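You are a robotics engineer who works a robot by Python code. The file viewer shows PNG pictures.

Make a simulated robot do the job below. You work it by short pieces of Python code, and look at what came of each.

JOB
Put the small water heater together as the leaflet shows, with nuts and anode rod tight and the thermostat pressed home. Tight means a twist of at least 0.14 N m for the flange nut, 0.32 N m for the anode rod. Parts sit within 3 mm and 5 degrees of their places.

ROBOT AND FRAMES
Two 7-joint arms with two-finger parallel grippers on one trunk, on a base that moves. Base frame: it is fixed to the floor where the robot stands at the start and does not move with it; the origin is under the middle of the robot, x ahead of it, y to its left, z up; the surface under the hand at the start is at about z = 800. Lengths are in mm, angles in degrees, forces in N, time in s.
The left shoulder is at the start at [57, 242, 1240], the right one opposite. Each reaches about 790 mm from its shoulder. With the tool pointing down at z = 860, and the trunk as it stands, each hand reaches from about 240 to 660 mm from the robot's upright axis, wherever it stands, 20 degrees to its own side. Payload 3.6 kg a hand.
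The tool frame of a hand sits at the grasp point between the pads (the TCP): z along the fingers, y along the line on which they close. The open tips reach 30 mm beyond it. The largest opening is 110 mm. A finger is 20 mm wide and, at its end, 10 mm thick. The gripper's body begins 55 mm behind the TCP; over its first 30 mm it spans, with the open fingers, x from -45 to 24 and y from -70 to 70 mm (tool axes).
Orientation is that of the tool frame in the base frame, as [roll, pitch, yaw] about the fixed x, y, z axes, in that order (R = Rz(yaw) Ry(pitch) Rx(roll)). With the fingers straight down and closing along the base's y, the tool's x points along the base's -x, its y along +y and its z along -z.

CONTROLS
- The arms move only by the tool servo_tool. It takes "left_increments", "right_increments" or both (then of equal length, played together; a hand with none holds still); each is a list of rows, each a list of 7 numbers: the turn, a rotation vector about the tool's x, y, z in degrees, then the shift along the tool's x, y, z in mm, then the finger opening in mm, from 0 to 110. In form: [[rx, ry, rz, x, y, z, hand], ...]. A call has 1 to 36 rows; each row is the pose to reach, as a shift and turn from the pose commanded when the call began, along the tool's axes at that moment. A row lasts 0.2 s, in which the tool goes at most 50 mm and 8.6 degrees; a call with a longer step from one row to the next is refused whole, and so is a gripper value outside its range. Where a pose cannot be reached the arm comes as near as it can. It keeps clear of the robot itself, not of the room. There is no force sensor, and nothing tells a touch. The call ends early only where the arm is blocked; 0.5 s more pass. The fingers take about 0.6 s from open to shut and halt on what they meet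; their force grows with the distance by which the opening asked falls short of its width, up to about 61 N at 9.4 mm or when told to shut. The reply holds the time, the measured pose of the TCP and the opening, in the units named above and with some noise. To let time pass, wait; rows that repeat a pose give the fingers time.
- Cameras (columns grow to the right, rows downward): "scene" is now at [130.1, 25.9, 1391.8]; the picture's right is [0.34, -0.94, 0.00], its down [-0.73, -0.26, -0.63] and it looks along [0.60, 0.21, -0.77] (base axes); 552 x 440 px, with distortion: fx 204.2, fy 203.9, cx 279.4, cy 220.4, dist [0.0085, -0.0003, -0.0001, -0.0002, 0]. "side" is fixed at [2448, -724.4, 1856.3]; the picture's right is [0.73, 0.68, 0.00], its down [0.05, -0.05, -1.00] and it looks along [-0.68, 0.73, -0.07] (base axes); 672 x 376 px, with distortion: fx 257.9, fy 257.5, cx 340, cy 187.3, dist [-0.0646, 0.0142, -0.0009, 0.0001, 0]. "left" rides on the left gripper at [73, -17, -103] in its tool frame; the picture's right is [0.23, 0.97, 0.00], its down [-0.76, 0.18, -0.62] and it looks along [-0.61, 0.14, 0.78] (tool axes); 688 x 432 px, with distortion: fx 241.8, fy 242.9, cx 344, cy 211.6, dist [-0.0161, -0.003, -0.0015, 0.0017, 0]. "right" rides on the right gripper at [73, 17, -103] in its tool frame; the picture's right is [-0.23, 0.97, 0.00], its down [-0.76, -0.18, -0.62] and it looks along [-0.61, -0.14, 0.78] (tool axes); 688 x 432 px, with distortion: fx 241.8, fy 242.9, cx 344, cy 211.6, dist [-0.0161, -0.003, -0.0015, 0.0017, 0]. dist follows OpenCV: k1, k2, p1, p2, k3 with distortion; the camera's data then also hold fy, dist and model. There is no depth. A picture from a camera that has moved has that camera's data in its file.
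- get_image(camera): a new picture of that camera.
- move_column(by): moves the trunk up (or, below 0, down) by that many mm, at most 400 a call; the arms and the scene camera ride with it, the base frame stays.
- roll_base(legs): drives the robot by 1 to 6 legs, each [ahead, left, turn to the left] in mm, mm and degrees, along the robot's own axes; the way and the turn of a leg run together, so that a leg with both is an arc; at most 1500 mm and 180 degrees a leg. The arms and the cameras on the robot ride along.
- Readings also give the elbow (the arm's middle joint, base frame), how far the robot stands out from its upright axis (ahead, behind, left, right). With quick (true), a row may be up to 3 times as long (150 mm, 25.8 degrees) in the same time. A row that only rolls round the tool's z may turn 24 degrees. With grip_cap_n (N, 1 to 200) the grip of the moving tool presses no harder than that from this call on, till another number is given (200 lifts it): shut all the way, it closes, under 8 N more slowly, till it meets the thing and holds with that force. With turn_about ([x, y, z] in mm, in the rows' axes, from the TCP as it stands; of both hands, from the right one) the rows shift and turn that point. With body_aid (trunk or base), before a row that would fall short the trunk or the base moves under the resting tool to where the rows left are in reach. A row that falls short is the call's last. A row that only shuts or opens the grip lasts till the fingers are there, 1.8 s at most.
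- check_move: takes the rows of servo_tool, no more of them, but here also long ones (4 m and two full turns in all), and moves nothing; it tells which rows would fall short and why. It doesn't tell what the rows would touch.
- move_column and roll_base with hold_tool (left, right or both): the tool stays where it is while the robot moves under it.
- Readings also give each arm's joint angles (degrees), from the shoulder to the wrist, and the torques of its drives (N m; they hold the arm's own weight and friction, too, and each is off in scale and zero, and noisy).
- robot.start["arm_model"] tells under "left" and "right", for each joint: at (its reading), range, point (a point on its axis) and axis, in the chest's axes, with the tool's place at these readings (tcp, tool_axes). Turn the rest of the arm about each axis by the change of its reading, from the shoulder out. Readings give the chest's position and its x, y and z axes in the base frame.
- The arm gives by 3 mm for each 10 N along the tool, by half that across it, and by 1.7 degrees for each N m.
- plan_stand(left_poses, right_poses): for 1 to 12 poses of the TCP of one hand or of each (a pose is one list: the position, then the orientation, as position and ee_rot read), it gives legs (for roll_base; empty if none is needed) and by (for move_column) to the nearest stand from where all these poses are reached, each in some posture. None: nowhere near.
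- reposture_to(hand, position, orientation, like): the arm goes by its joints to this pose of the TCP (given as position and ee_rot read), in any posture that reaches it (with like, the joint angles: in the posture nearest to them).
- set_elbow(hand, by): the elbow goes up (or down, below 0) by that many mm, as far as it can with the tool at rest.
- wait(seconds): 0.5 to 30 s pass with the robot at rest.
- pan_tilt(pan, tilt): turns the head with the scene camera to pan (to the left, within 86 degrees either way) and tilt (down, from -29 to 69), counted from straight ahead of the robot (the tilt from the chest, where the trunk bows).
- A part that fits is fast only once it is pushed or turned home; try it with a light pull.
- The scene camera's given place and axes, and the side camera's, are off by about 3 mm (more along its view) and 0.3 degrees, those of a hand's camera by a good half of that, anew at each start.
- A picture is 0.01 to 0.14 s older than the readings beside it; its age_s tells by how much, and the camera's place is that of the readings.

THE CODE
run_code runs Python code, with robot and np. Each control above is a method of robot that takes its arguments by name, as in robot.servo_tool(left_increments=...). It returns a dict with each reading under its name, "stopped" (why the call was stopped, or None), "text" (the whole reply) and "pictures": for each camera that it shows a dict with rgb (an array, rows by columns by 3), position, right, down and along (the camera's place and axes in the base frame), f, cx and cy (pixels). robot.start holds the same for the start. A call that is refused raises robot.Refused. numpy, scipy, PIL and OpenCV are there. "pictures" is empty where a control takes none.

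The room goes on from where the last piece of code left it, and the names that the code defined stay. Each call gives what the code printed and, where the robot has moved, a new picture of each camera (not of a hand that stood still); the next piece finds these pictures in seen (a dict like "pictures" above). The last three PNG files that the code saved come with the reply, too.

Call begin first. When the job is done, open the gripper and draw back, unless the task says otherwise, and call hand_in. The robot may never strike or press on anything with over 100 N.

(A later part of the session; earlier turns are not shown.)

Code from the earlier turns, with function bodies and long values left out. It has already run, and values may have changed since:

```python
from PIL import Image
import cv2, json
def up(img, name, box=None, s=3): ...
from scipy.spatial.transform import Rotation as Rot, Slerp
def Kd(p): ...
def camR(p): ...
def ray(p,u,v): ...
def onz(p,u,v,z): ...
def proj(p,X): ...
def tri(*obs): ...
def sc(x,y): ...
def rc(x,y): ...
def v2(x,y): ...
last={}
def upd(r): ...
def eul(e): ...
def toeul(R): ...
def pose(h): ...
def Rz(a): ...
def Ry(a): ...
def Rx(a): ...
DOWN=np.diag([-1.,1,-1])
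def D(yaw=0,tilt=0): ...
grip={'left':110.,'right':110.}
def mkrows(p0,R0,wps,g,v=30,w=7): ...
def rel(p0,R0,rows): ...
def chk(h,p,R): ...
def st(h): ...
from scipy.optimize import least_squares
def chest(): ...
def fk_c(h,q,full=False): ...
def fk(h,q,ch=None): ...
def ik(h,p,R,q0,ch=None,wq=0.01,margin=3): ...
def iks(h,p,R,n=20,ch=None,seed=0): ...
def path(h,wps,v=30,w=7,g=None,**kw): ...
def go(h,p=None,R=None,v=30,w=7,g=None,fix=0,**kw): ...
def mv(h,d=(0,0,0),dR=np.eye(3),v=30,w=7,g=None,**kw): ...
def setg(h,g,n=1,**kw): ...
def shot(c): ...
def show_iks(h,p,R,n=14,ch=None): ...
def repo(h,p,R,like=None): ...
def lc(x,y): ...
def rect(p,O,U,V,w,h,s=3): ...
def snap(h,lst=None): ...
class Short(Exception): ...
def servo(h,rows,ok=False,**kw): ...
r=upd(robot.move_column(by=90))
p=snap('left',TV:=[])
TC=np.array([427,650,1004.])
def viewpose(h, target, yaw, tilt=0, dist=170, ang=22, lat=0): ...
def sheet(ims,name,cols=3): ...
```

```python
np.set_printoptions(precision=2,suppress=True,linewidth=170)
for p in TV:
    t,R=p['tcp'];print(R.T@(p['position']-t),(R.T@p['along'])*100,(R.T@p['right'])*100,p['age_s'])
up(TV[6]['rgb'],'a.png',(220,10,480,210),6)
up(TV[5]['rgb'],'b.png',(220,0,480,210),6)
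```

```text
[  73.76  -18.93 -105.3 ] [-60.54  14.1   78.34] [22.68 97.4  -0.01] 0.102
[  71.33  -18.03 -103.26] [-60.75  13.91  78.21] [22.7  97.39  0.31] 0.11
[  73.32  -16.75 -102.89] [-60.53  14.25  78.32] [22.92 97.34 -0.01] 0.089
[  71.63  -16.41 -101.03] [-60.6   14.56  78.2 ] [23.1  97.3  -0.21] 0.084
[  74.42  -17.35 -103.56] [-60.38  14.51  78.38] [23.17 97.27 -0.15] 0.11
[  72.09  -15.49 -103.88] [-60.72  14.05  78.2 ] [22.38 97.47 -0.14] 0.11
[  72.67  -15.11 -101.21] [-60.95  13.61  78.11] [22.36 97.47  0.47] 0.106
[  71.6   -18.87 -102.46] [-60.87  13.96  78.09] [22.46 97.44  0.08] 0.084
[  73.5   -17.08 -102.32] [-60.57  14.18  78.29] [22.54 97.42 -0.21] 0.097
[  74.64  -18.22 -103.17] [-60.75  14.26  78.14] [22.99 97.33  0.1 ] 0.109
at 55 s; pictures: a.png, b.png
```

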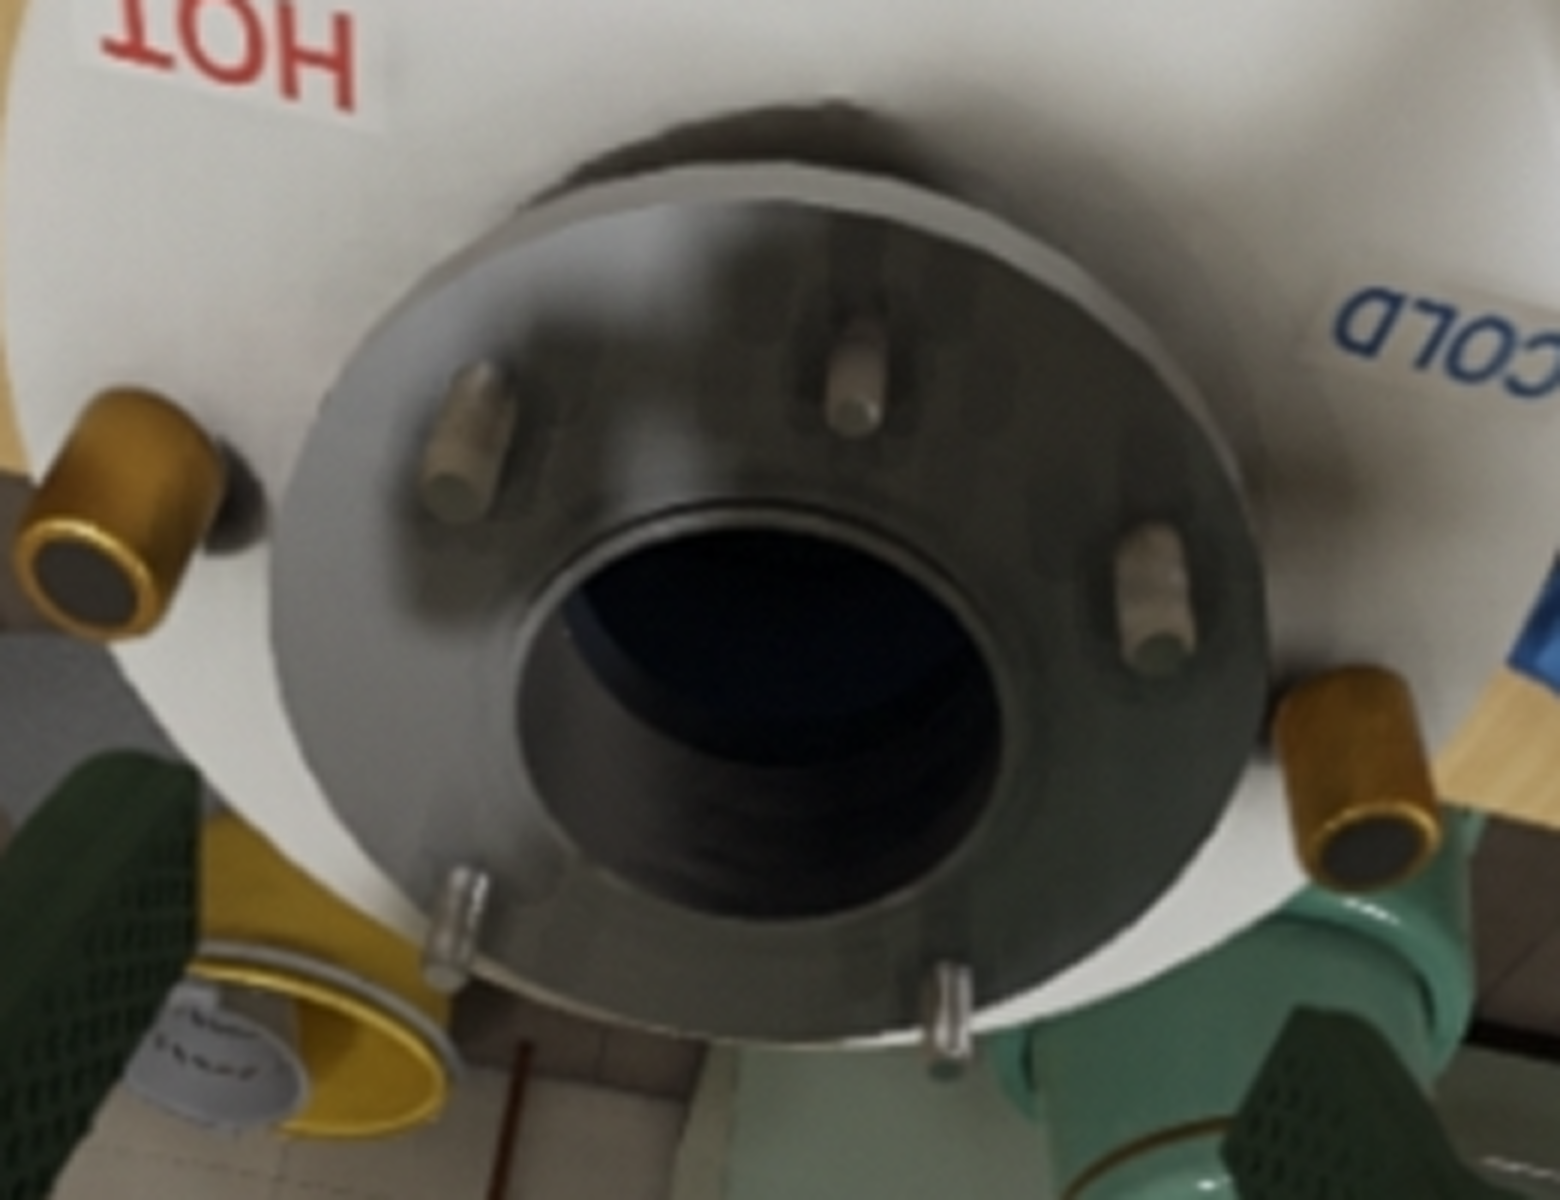

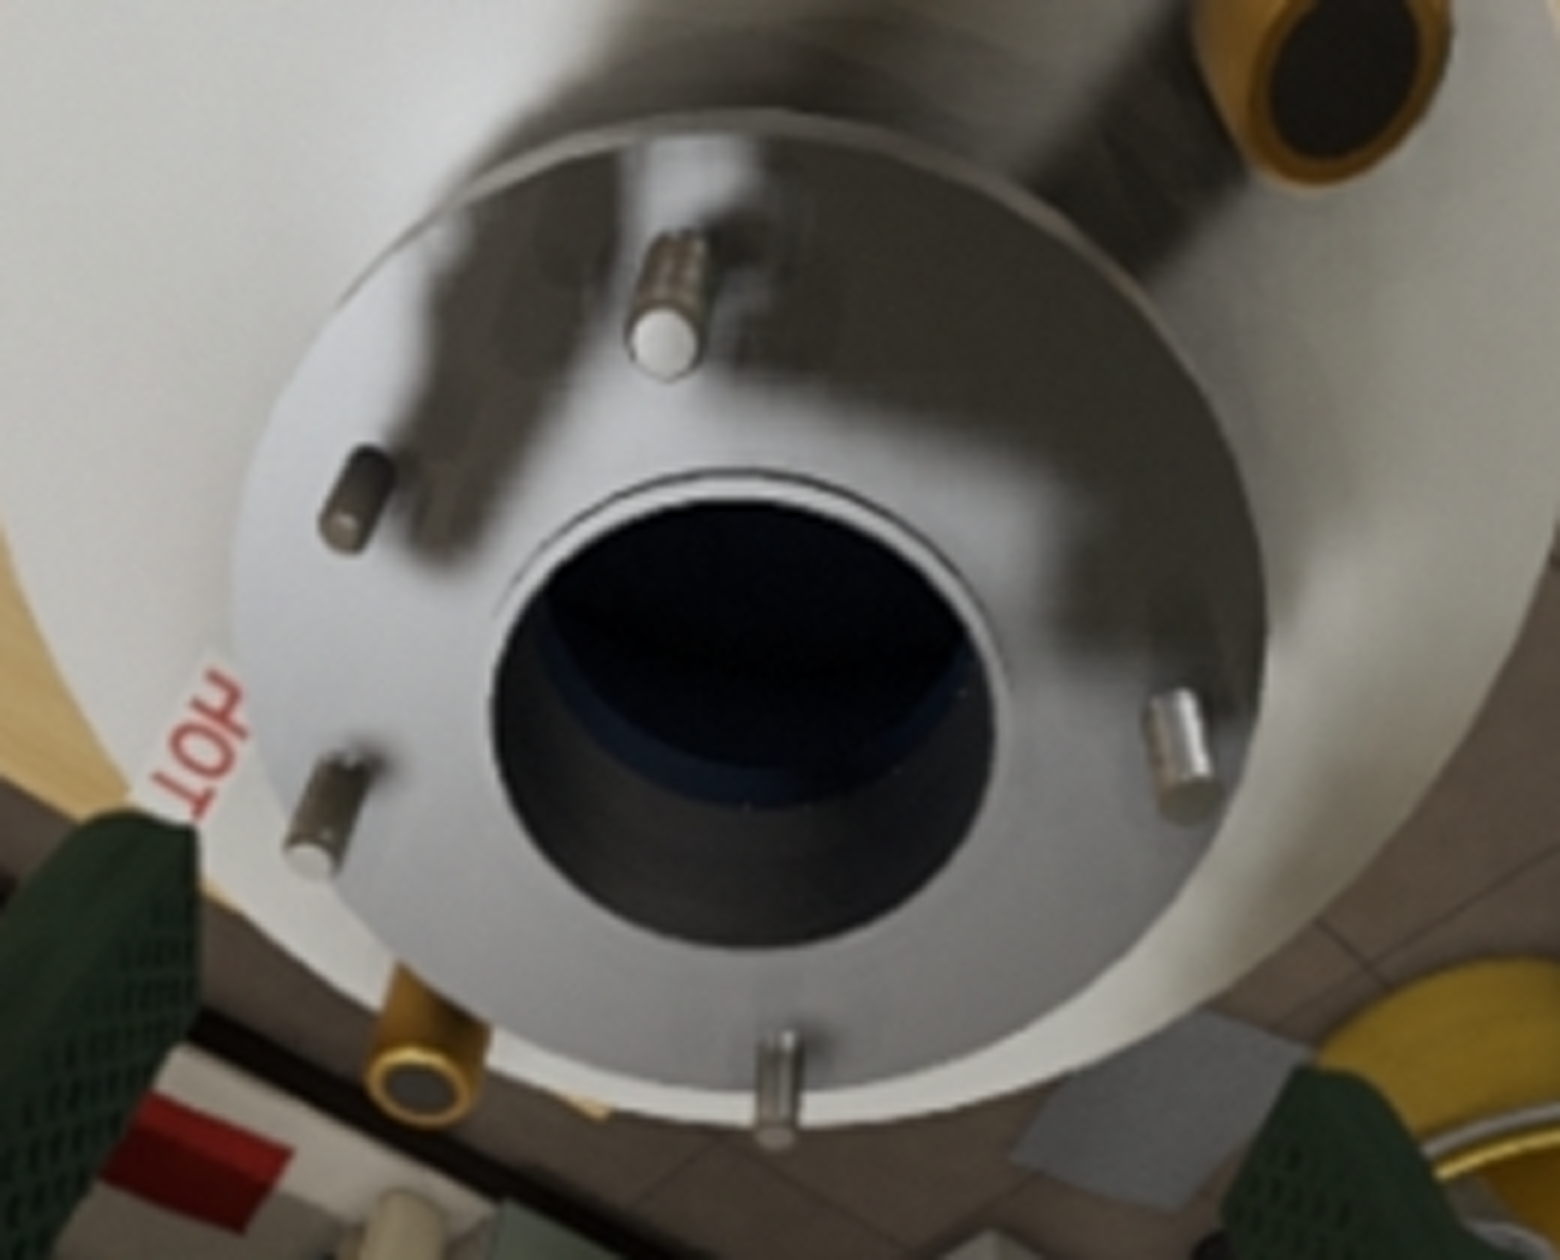

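```python
st('left')
for i in range(5):
    r=upd(robot.wait(seconds=0.5));t,R=pose('left')
    g=robot.get_image(camera='left');p=g['pictures']['left']
    print(t,last['left_ee_rot'],'|',R.T@(p['position']-t),p['position'],p['along']*100,last['chest position'])
print(g.keys())
```

```text
left [ 440.1  660.7 1145.5] [-179.9    0.    62.7] gap 109.4 q [  79.4   64.3  -74.7  110.2 -133.4  116.9   65.1] stop None
[ 439.9  660.8 1145.3] [-179.9, 0.0, 62.8] | [  74.67  -17.87 -103.27] [ 458.3  735.3 1248.6] [-15.29 -60.47 -78.16] [57.9, 310.6, 1342.6]
[ 439.9  660.7 1145.3] [-179.9, 0.0, 62.8] | [  74.76  -17.91 -103.37] [ 458.3  735.3 1248.7] [-15.28 -60.47 -78.16] [57.9, 310.6, 1342.6]
[ 439.9  660.7 1145.3] [-179.9, 0.0, 62.8] | [  74.76  -17.91 -103.37] [ 458.3  735.3 1248.7] [-15.29 -60.47 -78.16] [57.9, 310.6, 1342.6]
[ 439.9  660.7 1145.3] [-179.9, 0.0, 62.8] | [  74.76  -17.91 -103.37] [ 458.3  735.3 1248.7] [-15.29 -60.47 -78.16] [57.9, 310.6, 1342.6]
[ 439.9  660.7 1145.3] [-179.9, 0.0, 62.8] | [  74.76  -17.91 -103.37] [ 458.3  735.3 1248.7] [-15.29 -60.47 -78.16] [57.9, 310.6, 1342.6]
dict_keys(['stopped', 'text', 'taken', 'pictures'])
at 58 s; pictures: scene, side
```

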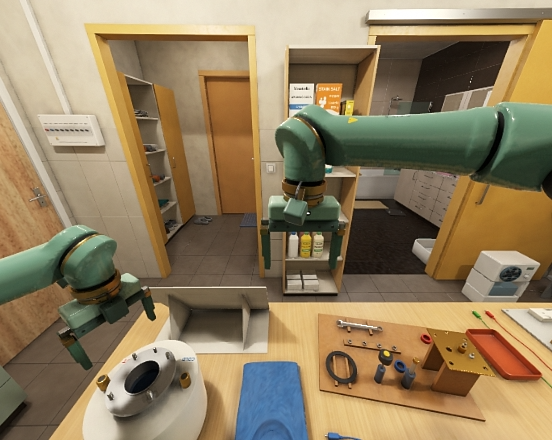

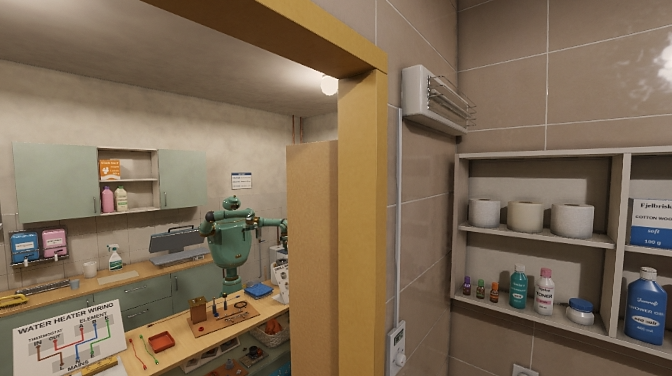

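```python
from scipy.ndimage import map_coordinates, gaussian_filter
CAL={'left':np.zeros(6),'right':np.zeros(6),'scene':np.zeros(6)}
def cal(p,x=None):
    # corrected camera: x = [dpos in camera axes (mm), rotvec in camera axes (deg)]
    if p.get('caled') and x is None: return p
    x=CAL[p['cam']] if x is None else x
    Rc=camR(p);U_,_,Vt=np.linalg.svd(Rc);Rc=U_@Vt
    q=dict(p);q['position']=np.array(p['position'])+Rc.T@x[:3]
    Rn=(Rc.T@Rot.from_rotvec(np.radians(x[3:])).as_matrix()).T
    q['right'],q['down'],q['along']=Rn;q['caled']=True;return q
def und(p,uv):
    K,d=Kd(p);uv=np.asarray(uv,float).reshape(-1,1,2)
    return cv2.undistortPointsIter(uv,K,d,None,None,(cv2.TERM_CRITERIA_COUNT|cv2.TERM_CRITERIA_EPS,30,1e-9))[:,0]
def rays(p,xy): return np.c_[xy,np.ones(len(xy))]@camR(p)
def onzs(p,xy,z):
    r=rays(p,xy);return p['position']+r*((z-p['position'][2])/r[:,2])[:,None]
def circ(c,r,n=60,a0=0,a1=360):
    a=np.radians(np.linspace(a0,a1,n,endpoint=(a1-a0)!=360));return np.array(c)+r*np.c_[np.cos(a),np.sin(a),0*a]
def chan(p,kind):
    im=p['rgb'].astype(float)
    if kind=='gray': return im.mean(2)
    if kind=='rb': return im[...,0]-im[...,2]
    if kind=='br': return im[...,2]-im[...,0]
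    if kind=='rg': return im[...,0]-im[...,1]
    if kind=='r': return im[...,0]
    if kind=='b': return im[...,2]
def edges(p,X,Xo,kind,sign,rng=3,thr=4):
    # X model points, Xo points displaced outward; finds the strongest edge along the picture normal
    I=chan(p,kind);uv=np.atleast_2d(proj(p,X));uo=np.atleast_2d(proj(p,Xo));n=uo-uv;n/=np.linalg.norm(n,axis=1)[:,None]
    s=np.arange(-rng-.5,rng+.51,.1);pts=uv[:,None]+n[:,None]*s[None,:,None]
    v=map_coordinates(I,[pts[...,1],pts[...,0]],order=3,mode='nearest')
    g=v[:,10:]-v[:,:-10];g=np.abs(g) if sign==0 else g*sign
    k=g.argmax(1);gm=g.max(1);ss=s[5:-5][k]
    H,W=I.shape
    ok=(gm>thr)&(k>0)&(k<g.shape[1]-1)&(uv[:,0]>3)&(uv[:,0]<W-4)&(uv[:,1]>3)&(uv[:,1]<H-4)
    return (uv+n*ss[:,None])[ok],ok
def cedges(p,c,r,kind,sign,rng=3,thr=4,n=60,a0=0,a1=360):
    return edges(p,circ(c,r,n,a0,a1),circ(c,r+.5,n,a0,a1),kind,sign,rng,thr)[0]
def cres(p,xy,c,r):
    X=onzs(p,xy,c[2]);d=np.linalg.norm(X-p['position'],axis=1)
    return (np.linalg.norm(X[:,:2]-c[:2],axis=1)-r)*p['f']/d
def overlay(p,curves,box=None,s=4,pts=None,name=None):
    if box is None:
        uv=np.vstack([np.atleast_2d(proj(p,c)) for c in curves]);lo=uv.min(0)-12;hi=uv.max(0)+12
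        box=(int(max(lo[0],0)),int(max(lo[1],0)),int(min(hi[0],p['rgb'].shape[1])),int(min(hi[1],p['rgb'].shape[0])))
    x0,y0,x1,y1=box;im=cv2.resize(np.ascontiguousarray(p['rgb'][y0:y1,x0:x1]),None,fx=s,fy=s,interpolation=cv2.INTER_CUBIC)
    cols=[(0,255,0),(255,0,255),(0,255,255),(255,255,0),(255,0,0)]
    for i,c in enumerate(curves):
        for u,v in np.atleast_2d(proj(p,c)):
            cv2.circle(im,(int(round((u-x0+.5)*s-.5)),int(round((v-y0+.5)*s-.5))),1,cols[i%5],-1)
    if pts is not None:
        for u,v in pts: cv2.circle(im,(int(round((u-x0+.5)*s-.5)),int(round((v-y0+.5)*s-.5))),1,(255,0,0),-1)
    if name: Image.fromarray(im).save(name)
    return im
# first guesses
def g1(x,y): return (150+(x+.5)/3.5-.5,(y+.5)/3.5-.5)
def g6(x,y): return (220+(x+.5)/6-.5,10+(y+.5)/6-.5)
def g5(x,y): return (220+(x+.5)/6-.5,(y+.5)/6-.5)
F0={}
F0['hot']=tri((TV[0],*g1(266,265)),(TV[6],*g6(87,580)),(TV[5],*g5(419,1086)))
F0['cold']=tri((TV[0],*g1(1108,456)),(TV[6],*g6(1373,848)),(TV[5],*g5(1345,72)))
F0['s_fl']=tri((TV[0],*g1(534,94)),(TV[6],*g6(452,497)),(TV[5],*g5(312,858)))
F0['s_fr']=tri((TV[0],*g1(985,212)),(TV[6],*g6(1160,652)),(TV[5],*g5(665,343)))
F0['s_nl']=tri((TV[0],*g1(495,545)),(TV[6],*g6(446,977)),(TV[5],*g5(775,1136)))
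F0['s_nr']=tri((TV[0],*g1(844,614)),(TV[6],*g6(946,1069)),(TV[5],*g5(1187,800)))
F0['key']=tri((TV[0],*g1(799,36)),(TV[6],*g6(853,412)),(TV[5],*g5(345,527)))
F0['hole']=tri((TV[0],*g1(715,362)),(TV[6],*g6(760,738)),(TV[5],*g5(745,740)))
for k,v in F0.items(): print(k,v)
```

```text
hot (array([ 420.26,  736.03, 1000.15]), [array([2.5, 2.5]), array([-2.,  0.]), array([-1.1, -0.8])])
cold (array([ 435.06,  548.26, 1001.02]), [array([0.1, 1.7]), array([-1.2,  0.5]), array([-1.8, -3.3])])
s_fl (array([ 464.56,  685.34, 1023.7 ]), [array([1.9, 3.8]), array([-1.7, -0.3]), array([-1.8, -0.9])])
s_fr (array([ 470.66,  605.53, 1023.  ]), [array([2.3, 3.7]), array([-2.6, -0.8]), array([-2.5, -1.8])])
s_nl (array([ 384.46,  678.9 , 1024.22]), [array([1.6, 1.8]), array([-1.5,  0.2]), array([-1. , -1.2])])
s_nr (array([ 390.53,  598.68, 1023.79]), [array([1. , 1.1]), array([-1.1, -0.1]), array([-0.7, -1. ])])
key (array([ 483.81,  646.29, 1018.86]), [array([1., 4.]), array([-1.4, -0.3]), array([-2.3, -1.3])])
hole (array([ 428.22,  641.82, 1004.15]), [array([1.2, 3.7]), array([-1.1, -0.4]), array([-2.4, -1.5])])
at 58 s; pictures: none, as the robot has not moved
```

```python
feat={'hole':[428.2,641.8,1004,32.],'hot':[420.3,736,1000.3,8.],'cold':[435,548.3,1000.8,8.]}
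spec={'hole':('gray',1,5),'hot':('rb',1,4),'cold':('rb',1,4)}
def collect(views,feat,spec,rng=None,xs=None):
    obs=[]
    for i,p in enumerate(views):
        q=cal(p) if xs is None else cal(p,xs[i])
        for k,f in feat.items():
            kind,sign,rg=spec[k][:3]
            uv=cedges(q,f[:3],f[3],kind,sign,rng or rg,thr=6,n=48 if f[3]>15 else 24)
            if len(uv)>(20 if f[3]>15 else 14): obs.append((i,k,und(p,uv)))
    return obs
def bundle(views,feat,obs,x0,perview=None,fixmount=False,sm=(2,.25)):
    ks=list(feat);nv=len(views)
    def unpack(x):
        f={k:x[6+4*j:10+4*j] for j,k in enumerate(ks)}
        pv=x[6+4*len(ks):].reshape(-1,6) if perview else np.zeros((nv,6))
        return (x0 if fixmount else x[:6]),f,pv
    def res(x):
        m,f,pv=unpack(x);qs=[cal(p,m+pv[i]) for i,p in enumerate(views)]
        out=[cres(qs[i],xy,f[k][:3],f[k][3])/0.3/np.sqrt(len(xy)/8) for i,k,xy in obs]
        out.append(x[:3]/sm[0]);out.append(x[3:6]/sm[1])
        if perview: out+= [(pv[:,:3]/perview[0]).ravel(),(pv[:,3:]/perview[1]).ravel()]
        return np.concatenate(out)
    x=np.r_[x0,np.concatenate([feat[k] for k in ks]),np.zeros(6*nv if perview else 0)]
    s=least_squares(res,x,loss='soft_l1',f_scale=1.0)
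    m,f,pv=unpack(s.x);qs=[cal(p,m+pv[i]) for i,p in enumerate(views)]
    rms=[(i,k,round(float(np.median(np.abs(cres(qs[i],xy,f[k][:3],f[k][3])))),2)) for i,k,xy in obs]
    return m,f,pv,rms
for it in range(3):
    obs=collect(TV,feat,spec,rng=[5,3,2.5][it])
    m,feat,pv,rms=bundle(TV,feat,obs,CAL['left']);CAL['left']=m
    print(m,feat,np.mean([r[2] for r in rms]))
print(rms)
sheet([overlay(cal(p),[circ(f[:3],f[3]) for f in feat.values()],(190,0,510,230),2) for p in TV[1:]],'a.png',3)
```

```text
[-0.02 -1.15  0.83 -0.37 -0.16 -0.11] {'hole': array([ 427.57,  642.88, 1008.04,   33.56]), 'hot': array([ 420.63,  735.64, 1002.85,    6.51]), 'cold': array([ 434.77,  550.69, 1002.4 ,    6.46])} 0.7071428571428571
[ 0.24 -1.2   1.53 -0.34 -0.3   0.07] {'hole': array([ 427.52,  643.01, 1008.16,   33.54]), 'hot': array([ 421.08,  735.31, 1003.  ,    6.44]), 'cold': array([ 434.32,  550.96, 1002.62,    6.44])} 0.7057142857142857
[ 1.17 -0.39  1.55 -0.15 -0.47 -0.1 ] {'hole': array([ 427.51,  643.02, 1008.3 ,   33.54]), 'hot': array([ 420.82,  735.5 , 1002.78,    6.29]), 'cold': array([ 434.62,  551.  , 1002.6 ,    6.43])} 0.6538461538461539
[(0, 'hole', 0.69), (0, 'hot', 0.9), (0, 'cold', 0.2), (1, 'hole', 0.8), (1, 'hot', 0.75), (1, 'cold', 1.08), (2, 'hole', 0.3), (2, 'hot', 0.33), (2, 'cold', 0.37), (3, 'hole', 0.34), (3, 'hot', 0.28), (4, 'hole', 0.29), (4, 'hot', 0.29), (4, 'cold', 0.38), (5, 'hole', 1.15), (5, 'hot', 0.82), (6, 'hole', 1.27), (6, 'hot', 1.39), (6, 'cold', 0.91), (7, 'hole', 1.15), (7, 'cold', 1.07), (8, 'hole', 0.73), (8, 'cold', 0.37), (9, 'hole', 0.22), (9, 'hot', 0.23), (9, 'cold', 0.69)]
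at 58 s; pictures: a.png
```

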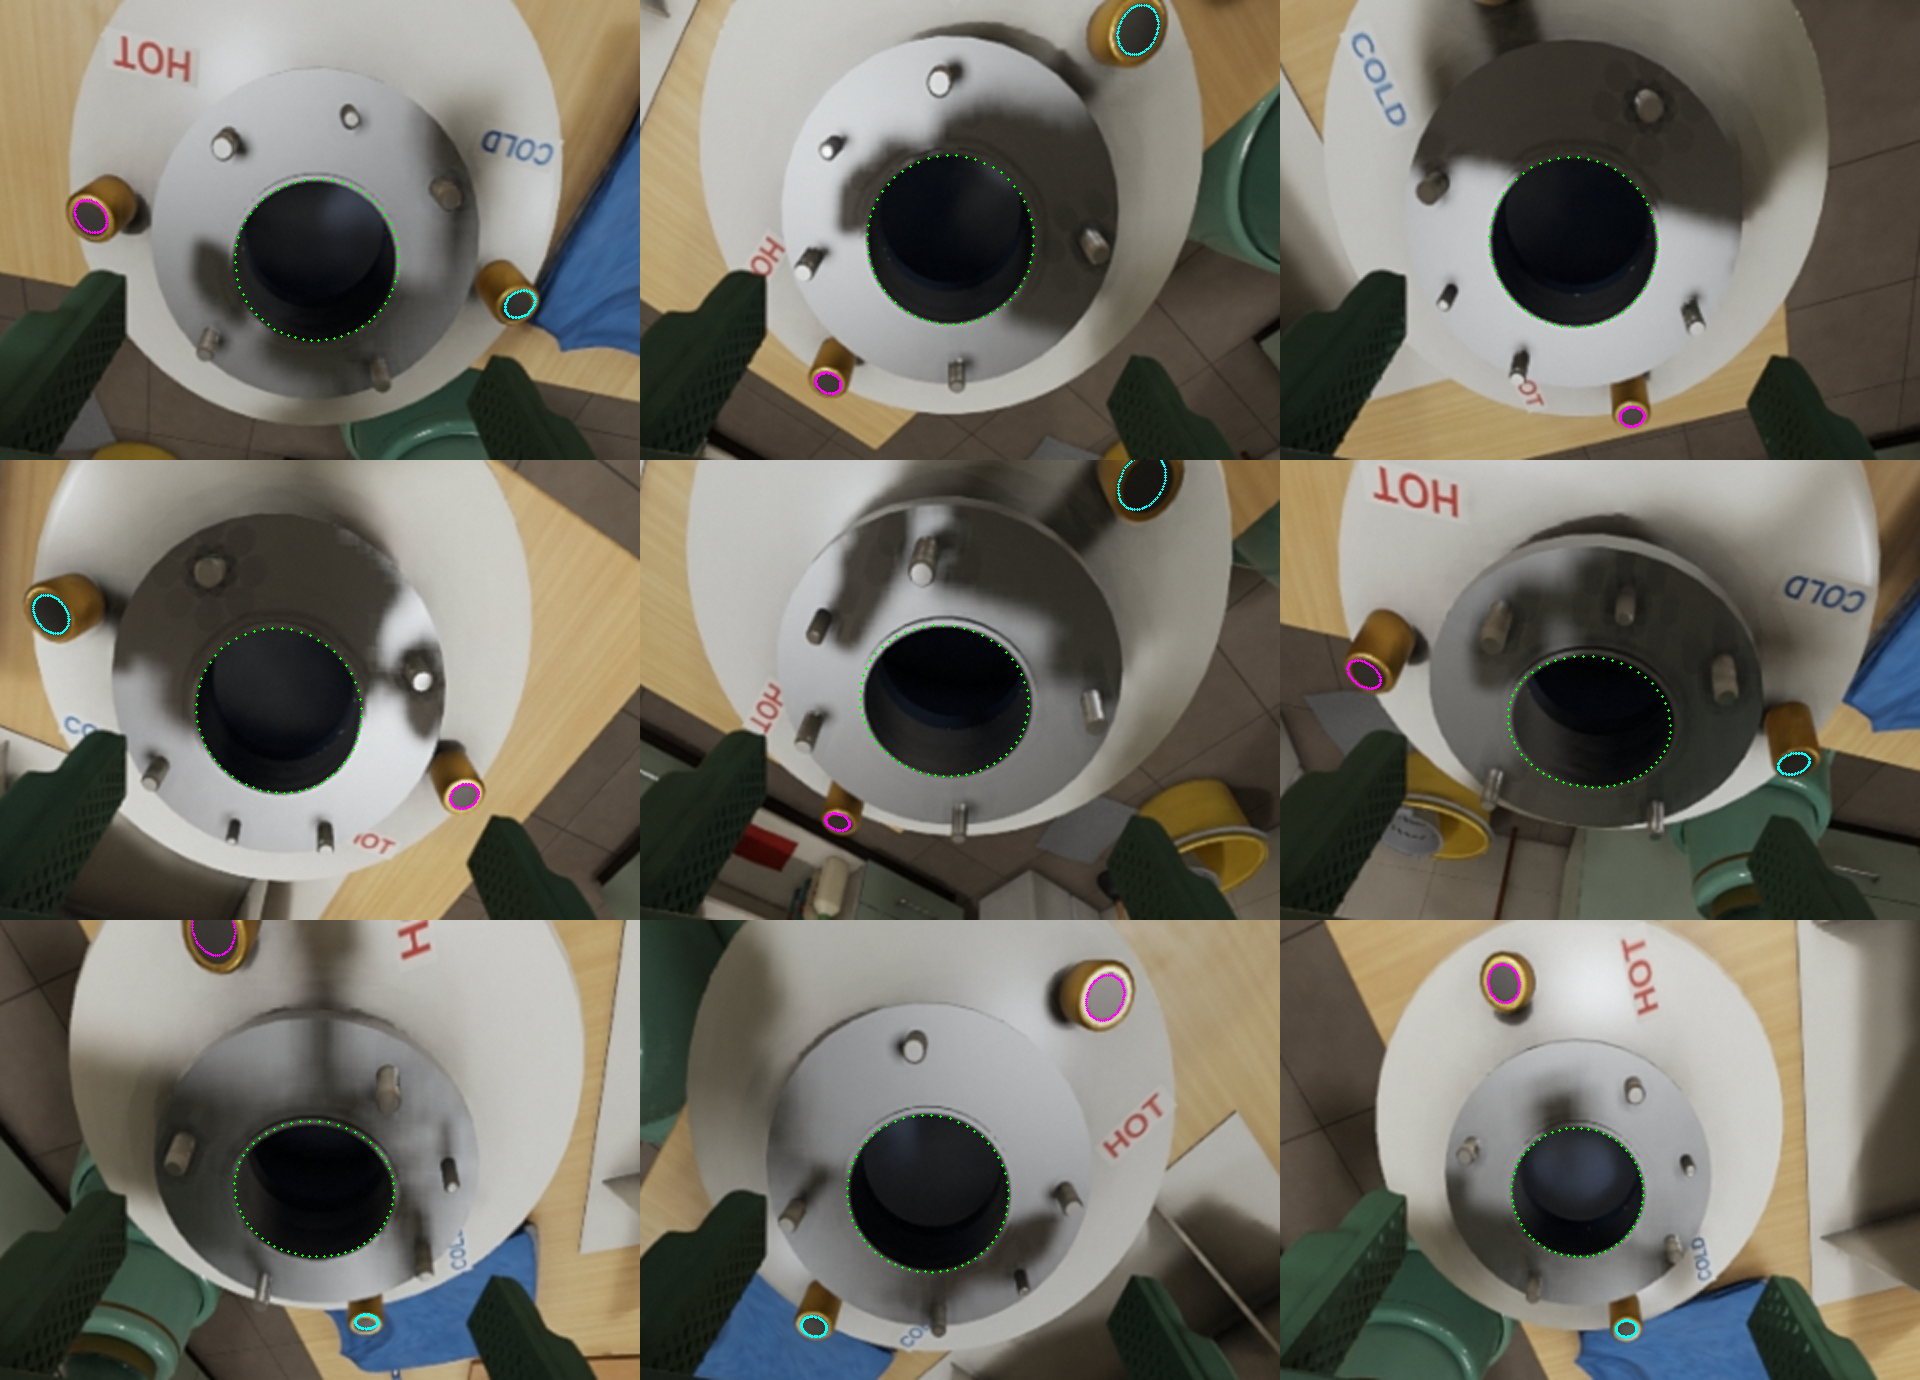

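```python
feat['disc']=np.array([427.5,643,1005.5,69.]);spec['disc']=('gray',0,2.5)
def collect2(views,feat,spec,xs,rng=None):
    return collect(views,feat,spec,rng,xs)
xs=[CAL['left']]*len(TV)
f3={k:feat[k] for k in('hole','hot','cold')}
for it in range(3):
    obs=collect(TV,f3,spec,[4,2.5,2][it],xs)
    m,f3,pv,rms=bundle(TV,f3,obs,CAL['left'],perview=(0.8,0.12));xs=[m+d for d in pv]
    print(m,f3,np.mean([r[2] for r in rms]))
print(pv)
for p,x in zip(TV,xs):
    q=cal(p,x);t,R=p['tcp'];print(R.T@(q['position']-t),(R.T@q['along'])*100)
Image.fromarray(np.hstack([overlay(cal(TV[i],xs[i]),[circ(f[:3],f[3]) for f in list(f3.values())+[feat['disc']]],(220,0,480,220),3) for i in (1,6)])).save('a.png')
```

```text
[-0.08  0.2   0.18 -0.09 -0.14 -0.11] {'hole': array([ 427.52,  643.06, 1008.21,   33.77]), 'hot': array([ 420.56,  735.8 , 1003.05,    6.51]), 'cold': array([ 434.66,  550.41, 1002.59,    6.53])} 0.25785714285714284
[-0.28  0.2  -0.15 -0.19 -0.11 -0.06] {'hole': array([ 427.54,  643.03, 1008.87,   33.74]), 'hot': array([ 420.7 ,  735.53, 1003.97,    6.44]), 'cold': array([ 434.63,  550.45, 1003.07,    6.53])} 0.1985714285714286
[-0.31  0.33 -0.13 -0.13 -0.1  -0.06] {'hole': array([ 427.53,  643.03, 1008.64,   33.76]), 'hot': array([ 420.66,  735.61, 1003.72,    6.44]), 'cold': array([ 434.64,  550.37, 1002.95,    6.52])} 0.21
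[[ 0.66 -0.19  2.21 -0.01  0.01  0.06]
 [ 0.82 -0.14 -0.74  0.03  0.03  0.  ]
 [ 0.22  0.15  0.27  0.    0.04  0.01]
 [ 0.09  0.46 -0.88  0.    0.01 -0.02]
 [ 0.22 -0.31  0.45  0.01 -0.01  0.06]
 [-1.02 -0.23 -0.16 -0.03 -0.01 -0.15]
 [-1.24  0.52  0.13 -0.01 -0.06 -0.02]
 [ 0.1  -0.83 -0.55  0.06  0.02  0.02]
 [-0.34  0.54 -0.28 -0.06 -0.02 -0.04]
 [-0.14  0.04  0.55 -0.03 -0.03  0.03]]
[  72.48  -18.27 -103.75] [-60.75  14.    78.19]
[  71.83  -17.62 -104.05] [-60.9   13.83  78.1 ]
[  72.85  -16.73 -103.06] [-60.72  14.18  78.18]
[  71.59  -16.63 -102.3 ] [-60.81  14.44  78.06]
[  74.19  -17.38 -103.31] [-60.58  14.36  78.26]
[  71.89  -16.81 -104.17] [-60.98  13.91  78.03]
[  71.68  -16.47 -101.75] [-61.19  13.37  77.95]
[  72.34  -19.26 -102.68] [-61.    13.85  78.02]
[  72.94  -17.62 -103.17] [-60.86  14.03  78.09]
[  74.    -18.54 -103.06] [-61.01  14.09  77.97]
at 58 s; pictures: a.png
```

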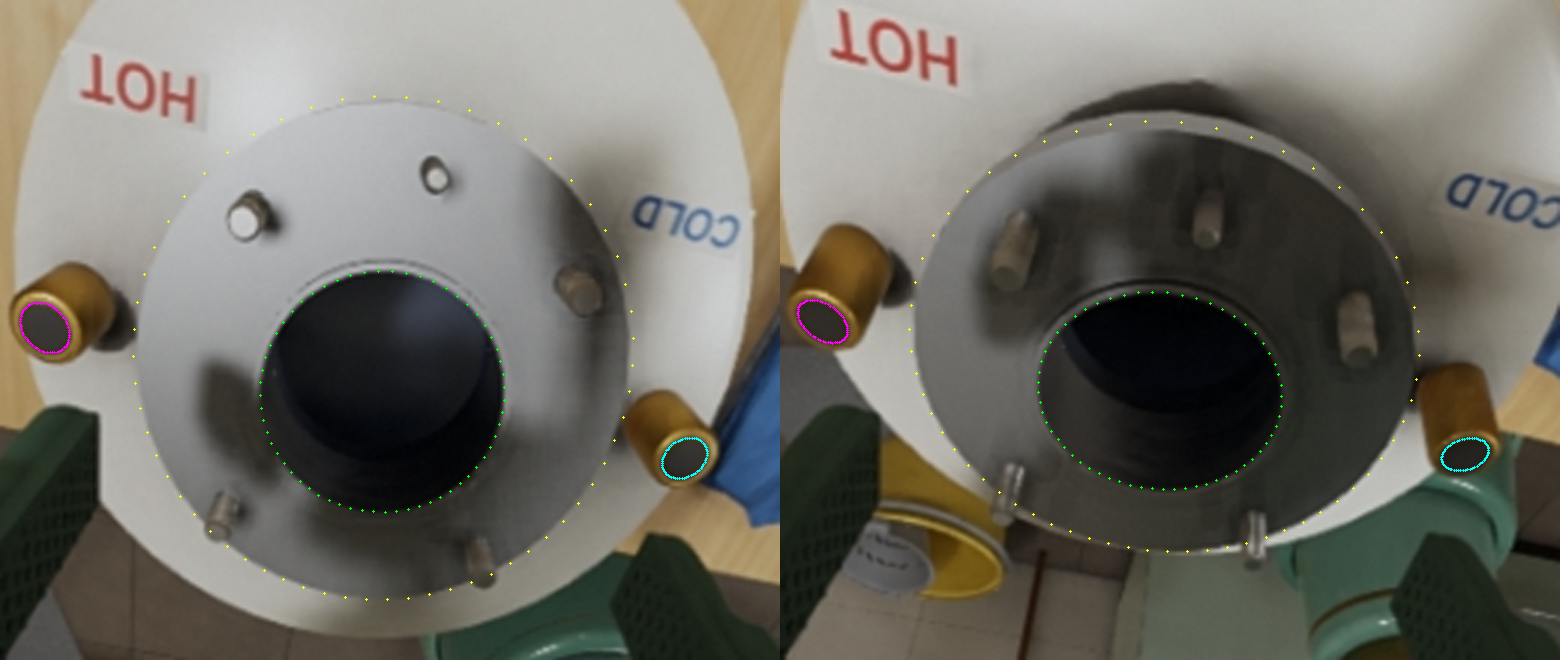

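```python
TVx=xs;tankfeat=f3
go('left',[380,640,1230],D(183,0),w=8.5);st('left')
def base(): return np.array(last['robot x, y, heading'])
def roll_to(x,y,hd=3.4,**kw):
    b=base();d=Rz(-b[2])[:2,:2]@(np.array([x,y])-b[:2])
    t0=last['time_s']
    r=upd(robot.roll_base(legs=[[float(d[0]),float(d[1]),float(hd-b[2])]],**kw))
    print('base',base(),r['stopped'],'t %.1f'%(r['time_s']-t0),r['stands out'])
    if r['stopped']: raise Short(r['stopped'])
    return r
def lane(y): return 41+(306-y)*np.tan(np.radians(3.4))
roll_to(lane(170),170)
r=upd(robot.move_column(by=-130));print(r['chest position'],r['stands out']);st('left');st('right')
show_iks('right',[570,-50,1000],D(3,0));print();show_iks('right',[570,-50,1000],D(183,0))
```

```text
left [ 378.9  642.4 1229.3] [-179.9   -0.4    3.2] gap 109.4 q [  96.    69.8  -78.1  123.6 -126.1  127.3    9.4] stop None
base [ 49.5 175.1   3. ] None t 2.1 [495.0, 315.0, 594.0, 363.0]
[95.6, 177.9, 1211.5] [495.0, 315.0, 601.0, 372.0]
left [ 389.9  506.8 1101.5] [-180.    -0.3    2.8] gap 109.4 q [  92.1   72.7  -66.6  129.4 -128.4  132.8    8.7] stop None
right [ 489.8  157.3 1190.6] [-180.    -0.1 -176.8] gap 110.1 q [ 130.1   17.5 -100.4   92.9  -93.4  108.  -142.4] stop None
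   [  69.67   41.48  -53.96   96.6   123.71 -138.57   98.48] elbow [ 366.42 -239.19 1109.13] margin 25
   [ 117.03   42.84 -121.87   96.63 -101.29   84.08 -156.71] elbow [ 373.93 -243.81 1278.05] margin 15
   [  98.47   47.28  -95.23   96.63 -121.99  103.41 -163.03] elbow [ 371.49 -259.49 1211.7 ] margin 9
   [  87.62   46.98  -80.13   96.62 -134.08  114.6  -169.  ] elbow [ 369.87 -258.55 1175.2 ] margin 3

   [ 100.02   47.17  -97.4    96.66  122.92 -101.85  -99.03] elbow [ 371.67 -259.13 1216.93] margin 41
   [  74.25   43.65  -60.94   96.65  122.47 -131.15  -85.3 ] elbow [ 367.41 -247.05 1127.32] margin 33
   [  70.86   42.11  -55.81   96.65  123.31 -136.5   -82.57] elbow [ 366.67 -241.51 1113.97] margin 27
   [ 117.27   42.74 -122.22   96.68 -101.     83.82   23.39] elbow [ 373.94 -243.44 1279.  ] margin 25
   [  81.67   45.95  -71.73   96.67 -141.64  121.37    6.63] elbow [ 368.85 -255.1  1154.58] margin 22
   [-55.53 141.56  46.39  96.65 -90.75  74.89  24.28] elbow [ 374.78 -227.31 1309.29] margin 5
at 64 s; pictures: scene, right, left, side
```

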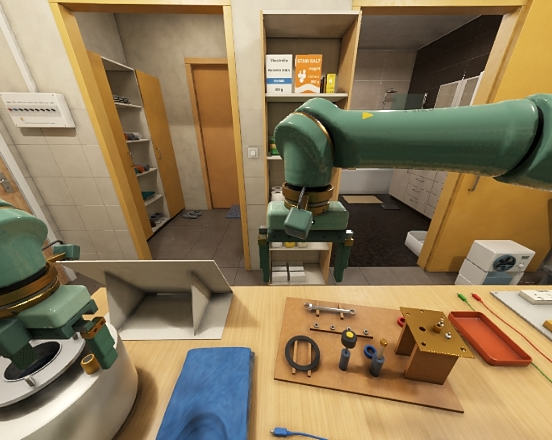

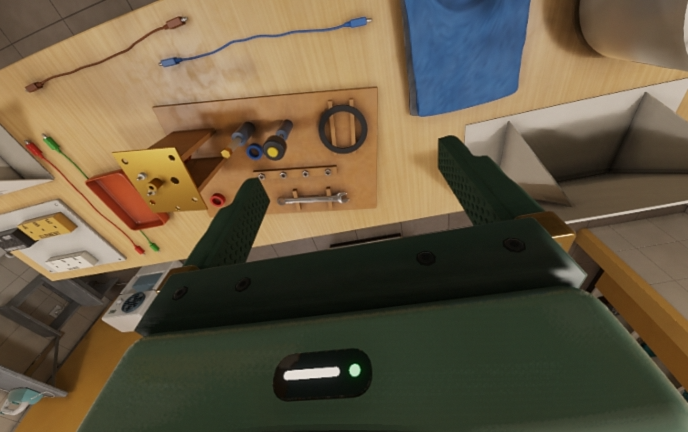

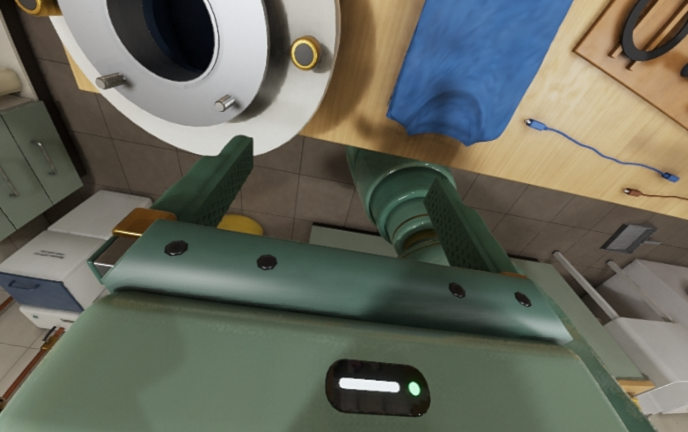

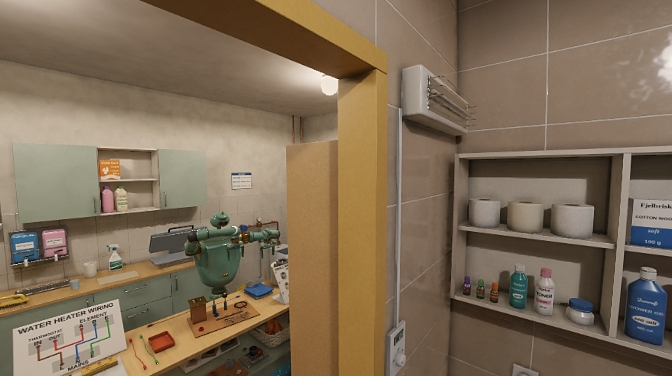

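```python
def snap(h,lst=None):
    upd(robot.wait(seconds=0.5))
    p=robot.get_image(camera=h)['pictures'][h]
    if h in('left','right'): p['tcp']=pose(h);p['q']=np.array(last[h+'_joint angles']);p['chest']=chest()
    p['cam']=h
    if lst is not None: lst.append(p)
    return p
go('left',[400,510,1200],D(183,0));st('left')
PV=[]
go('right',[560,-60,1100],D(30,0),w=8.5);st('right');snap('right',PV)
```

```text
left [ 400.   511.8 1196.8] [180.    0.2   3.3] gap 109.4 q [ 111.9   67.2  -72.8  118.4 -131.1  150.9   -5.6] stop None
!! None | ['right hand out of reach, approached as far as the arm can: row 7 (row 7: joint 7 at its end (1 is at the shoulder); short by 27.0 mm and 3.0 degrees)']
right [ 538.4   11.6 1130. ] [-179.9   -0.1 -159.1] gap 110.1 q [ 133.3   35.9 -119.6  100.   -91.4   95.6 -172.8] stop None
Traceback (most recent call last):
  File "code26", line 11, in <module>
    go('right',[560,-60,1100],D(30,0),w=8.5);st('right');snap('right',PV)
    ~~^^^^^^^^^^^^^^^^^^^^^^^^^^^^^^^^^^^^^^
  File "code7", line 19, in go
    r=path(h,[(p,R)],v,w,g,**kw)
  File "code7", line 12, in path
    r=servo(h,rel(p0,R0,ch),**kw)
  File "code17", line 9, in servo
    if not ok: raise Short(msg)
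               ^^^^^^^^^^^^^^^^
Short: None | ['right hand out of reach, approached as far as the arm can: row 7 (row 7: joint 7 at its end (1 is at the shoulder); short by 27.0 mm and 3.0 degrees)']
at 67 s; pictures: scene, right, left, side
```

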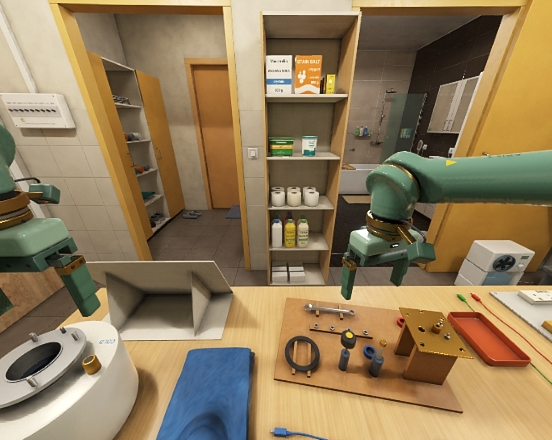

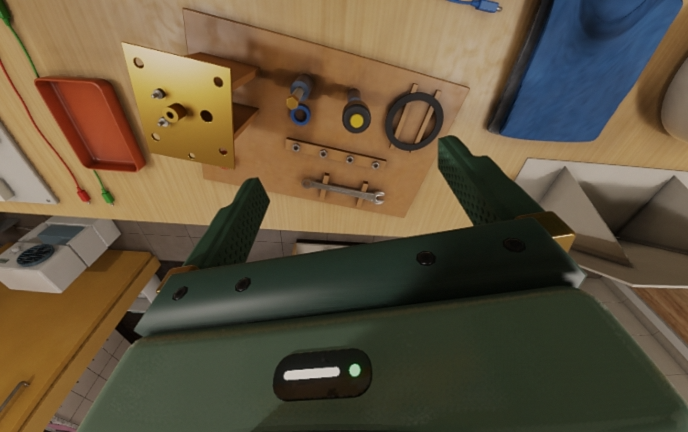

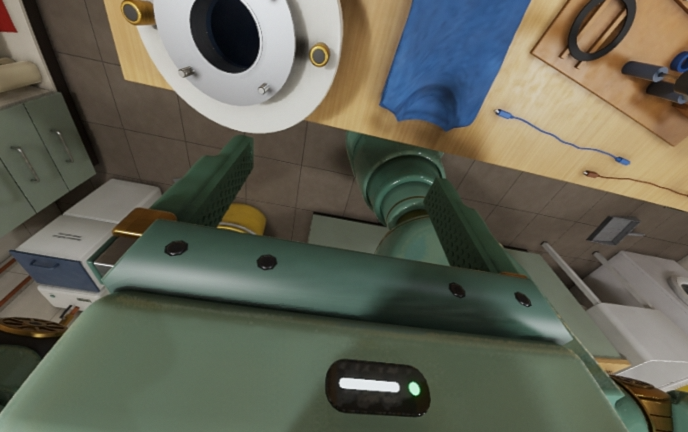

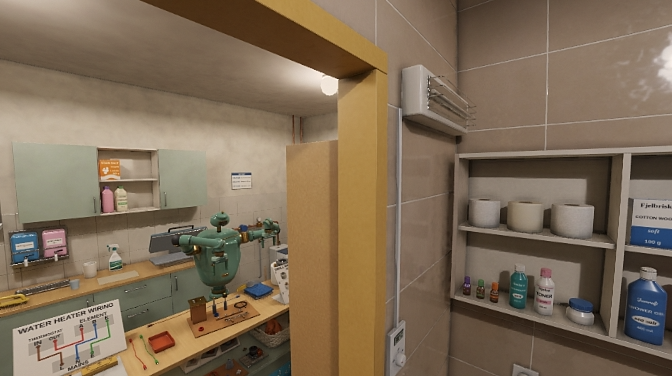

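```python
def curyaw(h):
    R=pose(h)[1];y=np.degrees(np.arctan2(-R[0,1],R[1,1]));q7=last[h+'_joint angles'][6]
    est=(165+q7) if h=='left' else (-160-q7)
    return y+360*round((est-y)/360)
def goy(h,p,yaw,tilt=0,v=30,w=8.4,g=None,**kw):
    p0,R0=pose(h);y0=curyaw(h);p=p0 if p is None else np.array(p,float)
    n=int(abs(yaw-y0)//100)+1
    Rt0=(Rz(y0)@DOWN).T@R0;rv0=Rot.from_matrix(Rt0).as_rotvec();rv1=Rot.from_matrix(Ry(tilt)).as_rotvec()
    wps=[(p0+(p-p0)*i/n,Rz(y0+(yaw-y0)*i/n)@DOWN@Rot.from_rotvec(rv0+(rv1-rv0)*i/n).as_matrix()) for i in range(1,n+1)]
    return path(h,wps,v,w,g,**kw)
FC=np.array([578,-173,940.])
PV=[]
for yaw,tilt,dist in [(-10,0,215),(-87,-15,215),(-177,0,215),(-267,-15,215)]:
    pp,RR=viewpose('right',FC,yaw,tilt,dist,ang=20)
    goy('right',pp,yaw,tilt);st('right');snap('right',PV)
sheet([cv2.resize(p['rgb'][:230,180:520],None,fx=2.5,fy=2.5,interpolation=cv2.INTER_CUBIC) for p in PV],'a.png',2)
```

```text
right [ 575.3 -177.5 1039. ] [-180.    -0.1  169.9] gap 110.1 q [ 126.3   55.6 -129.3   91.  -100.5   90.4 -165.8] stop None
right [ 570.4 -147.6 1034.8] [-179.9   15.3   93. ] gap 110.1 q [ 122.5   49.  -124.5   97.1 -117.8  101.3  -78.2] stop None
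right [ 578.1 -167.2 1040.5] [179.7   0.1   2.7] gap 110.1 q [ 113.    58.3 -108.9   90.9 -113.8  102.2   -0.6] stop None
right [ 584.8 -198.4 1034. ] [-179.9   15.2  -87.1] gap 110.1 q [ 102.    63.6  -95.8   80.7 -104.6  101.7   74.6] stop None
at 79 s; pictures: scene, right, side, a.png
```

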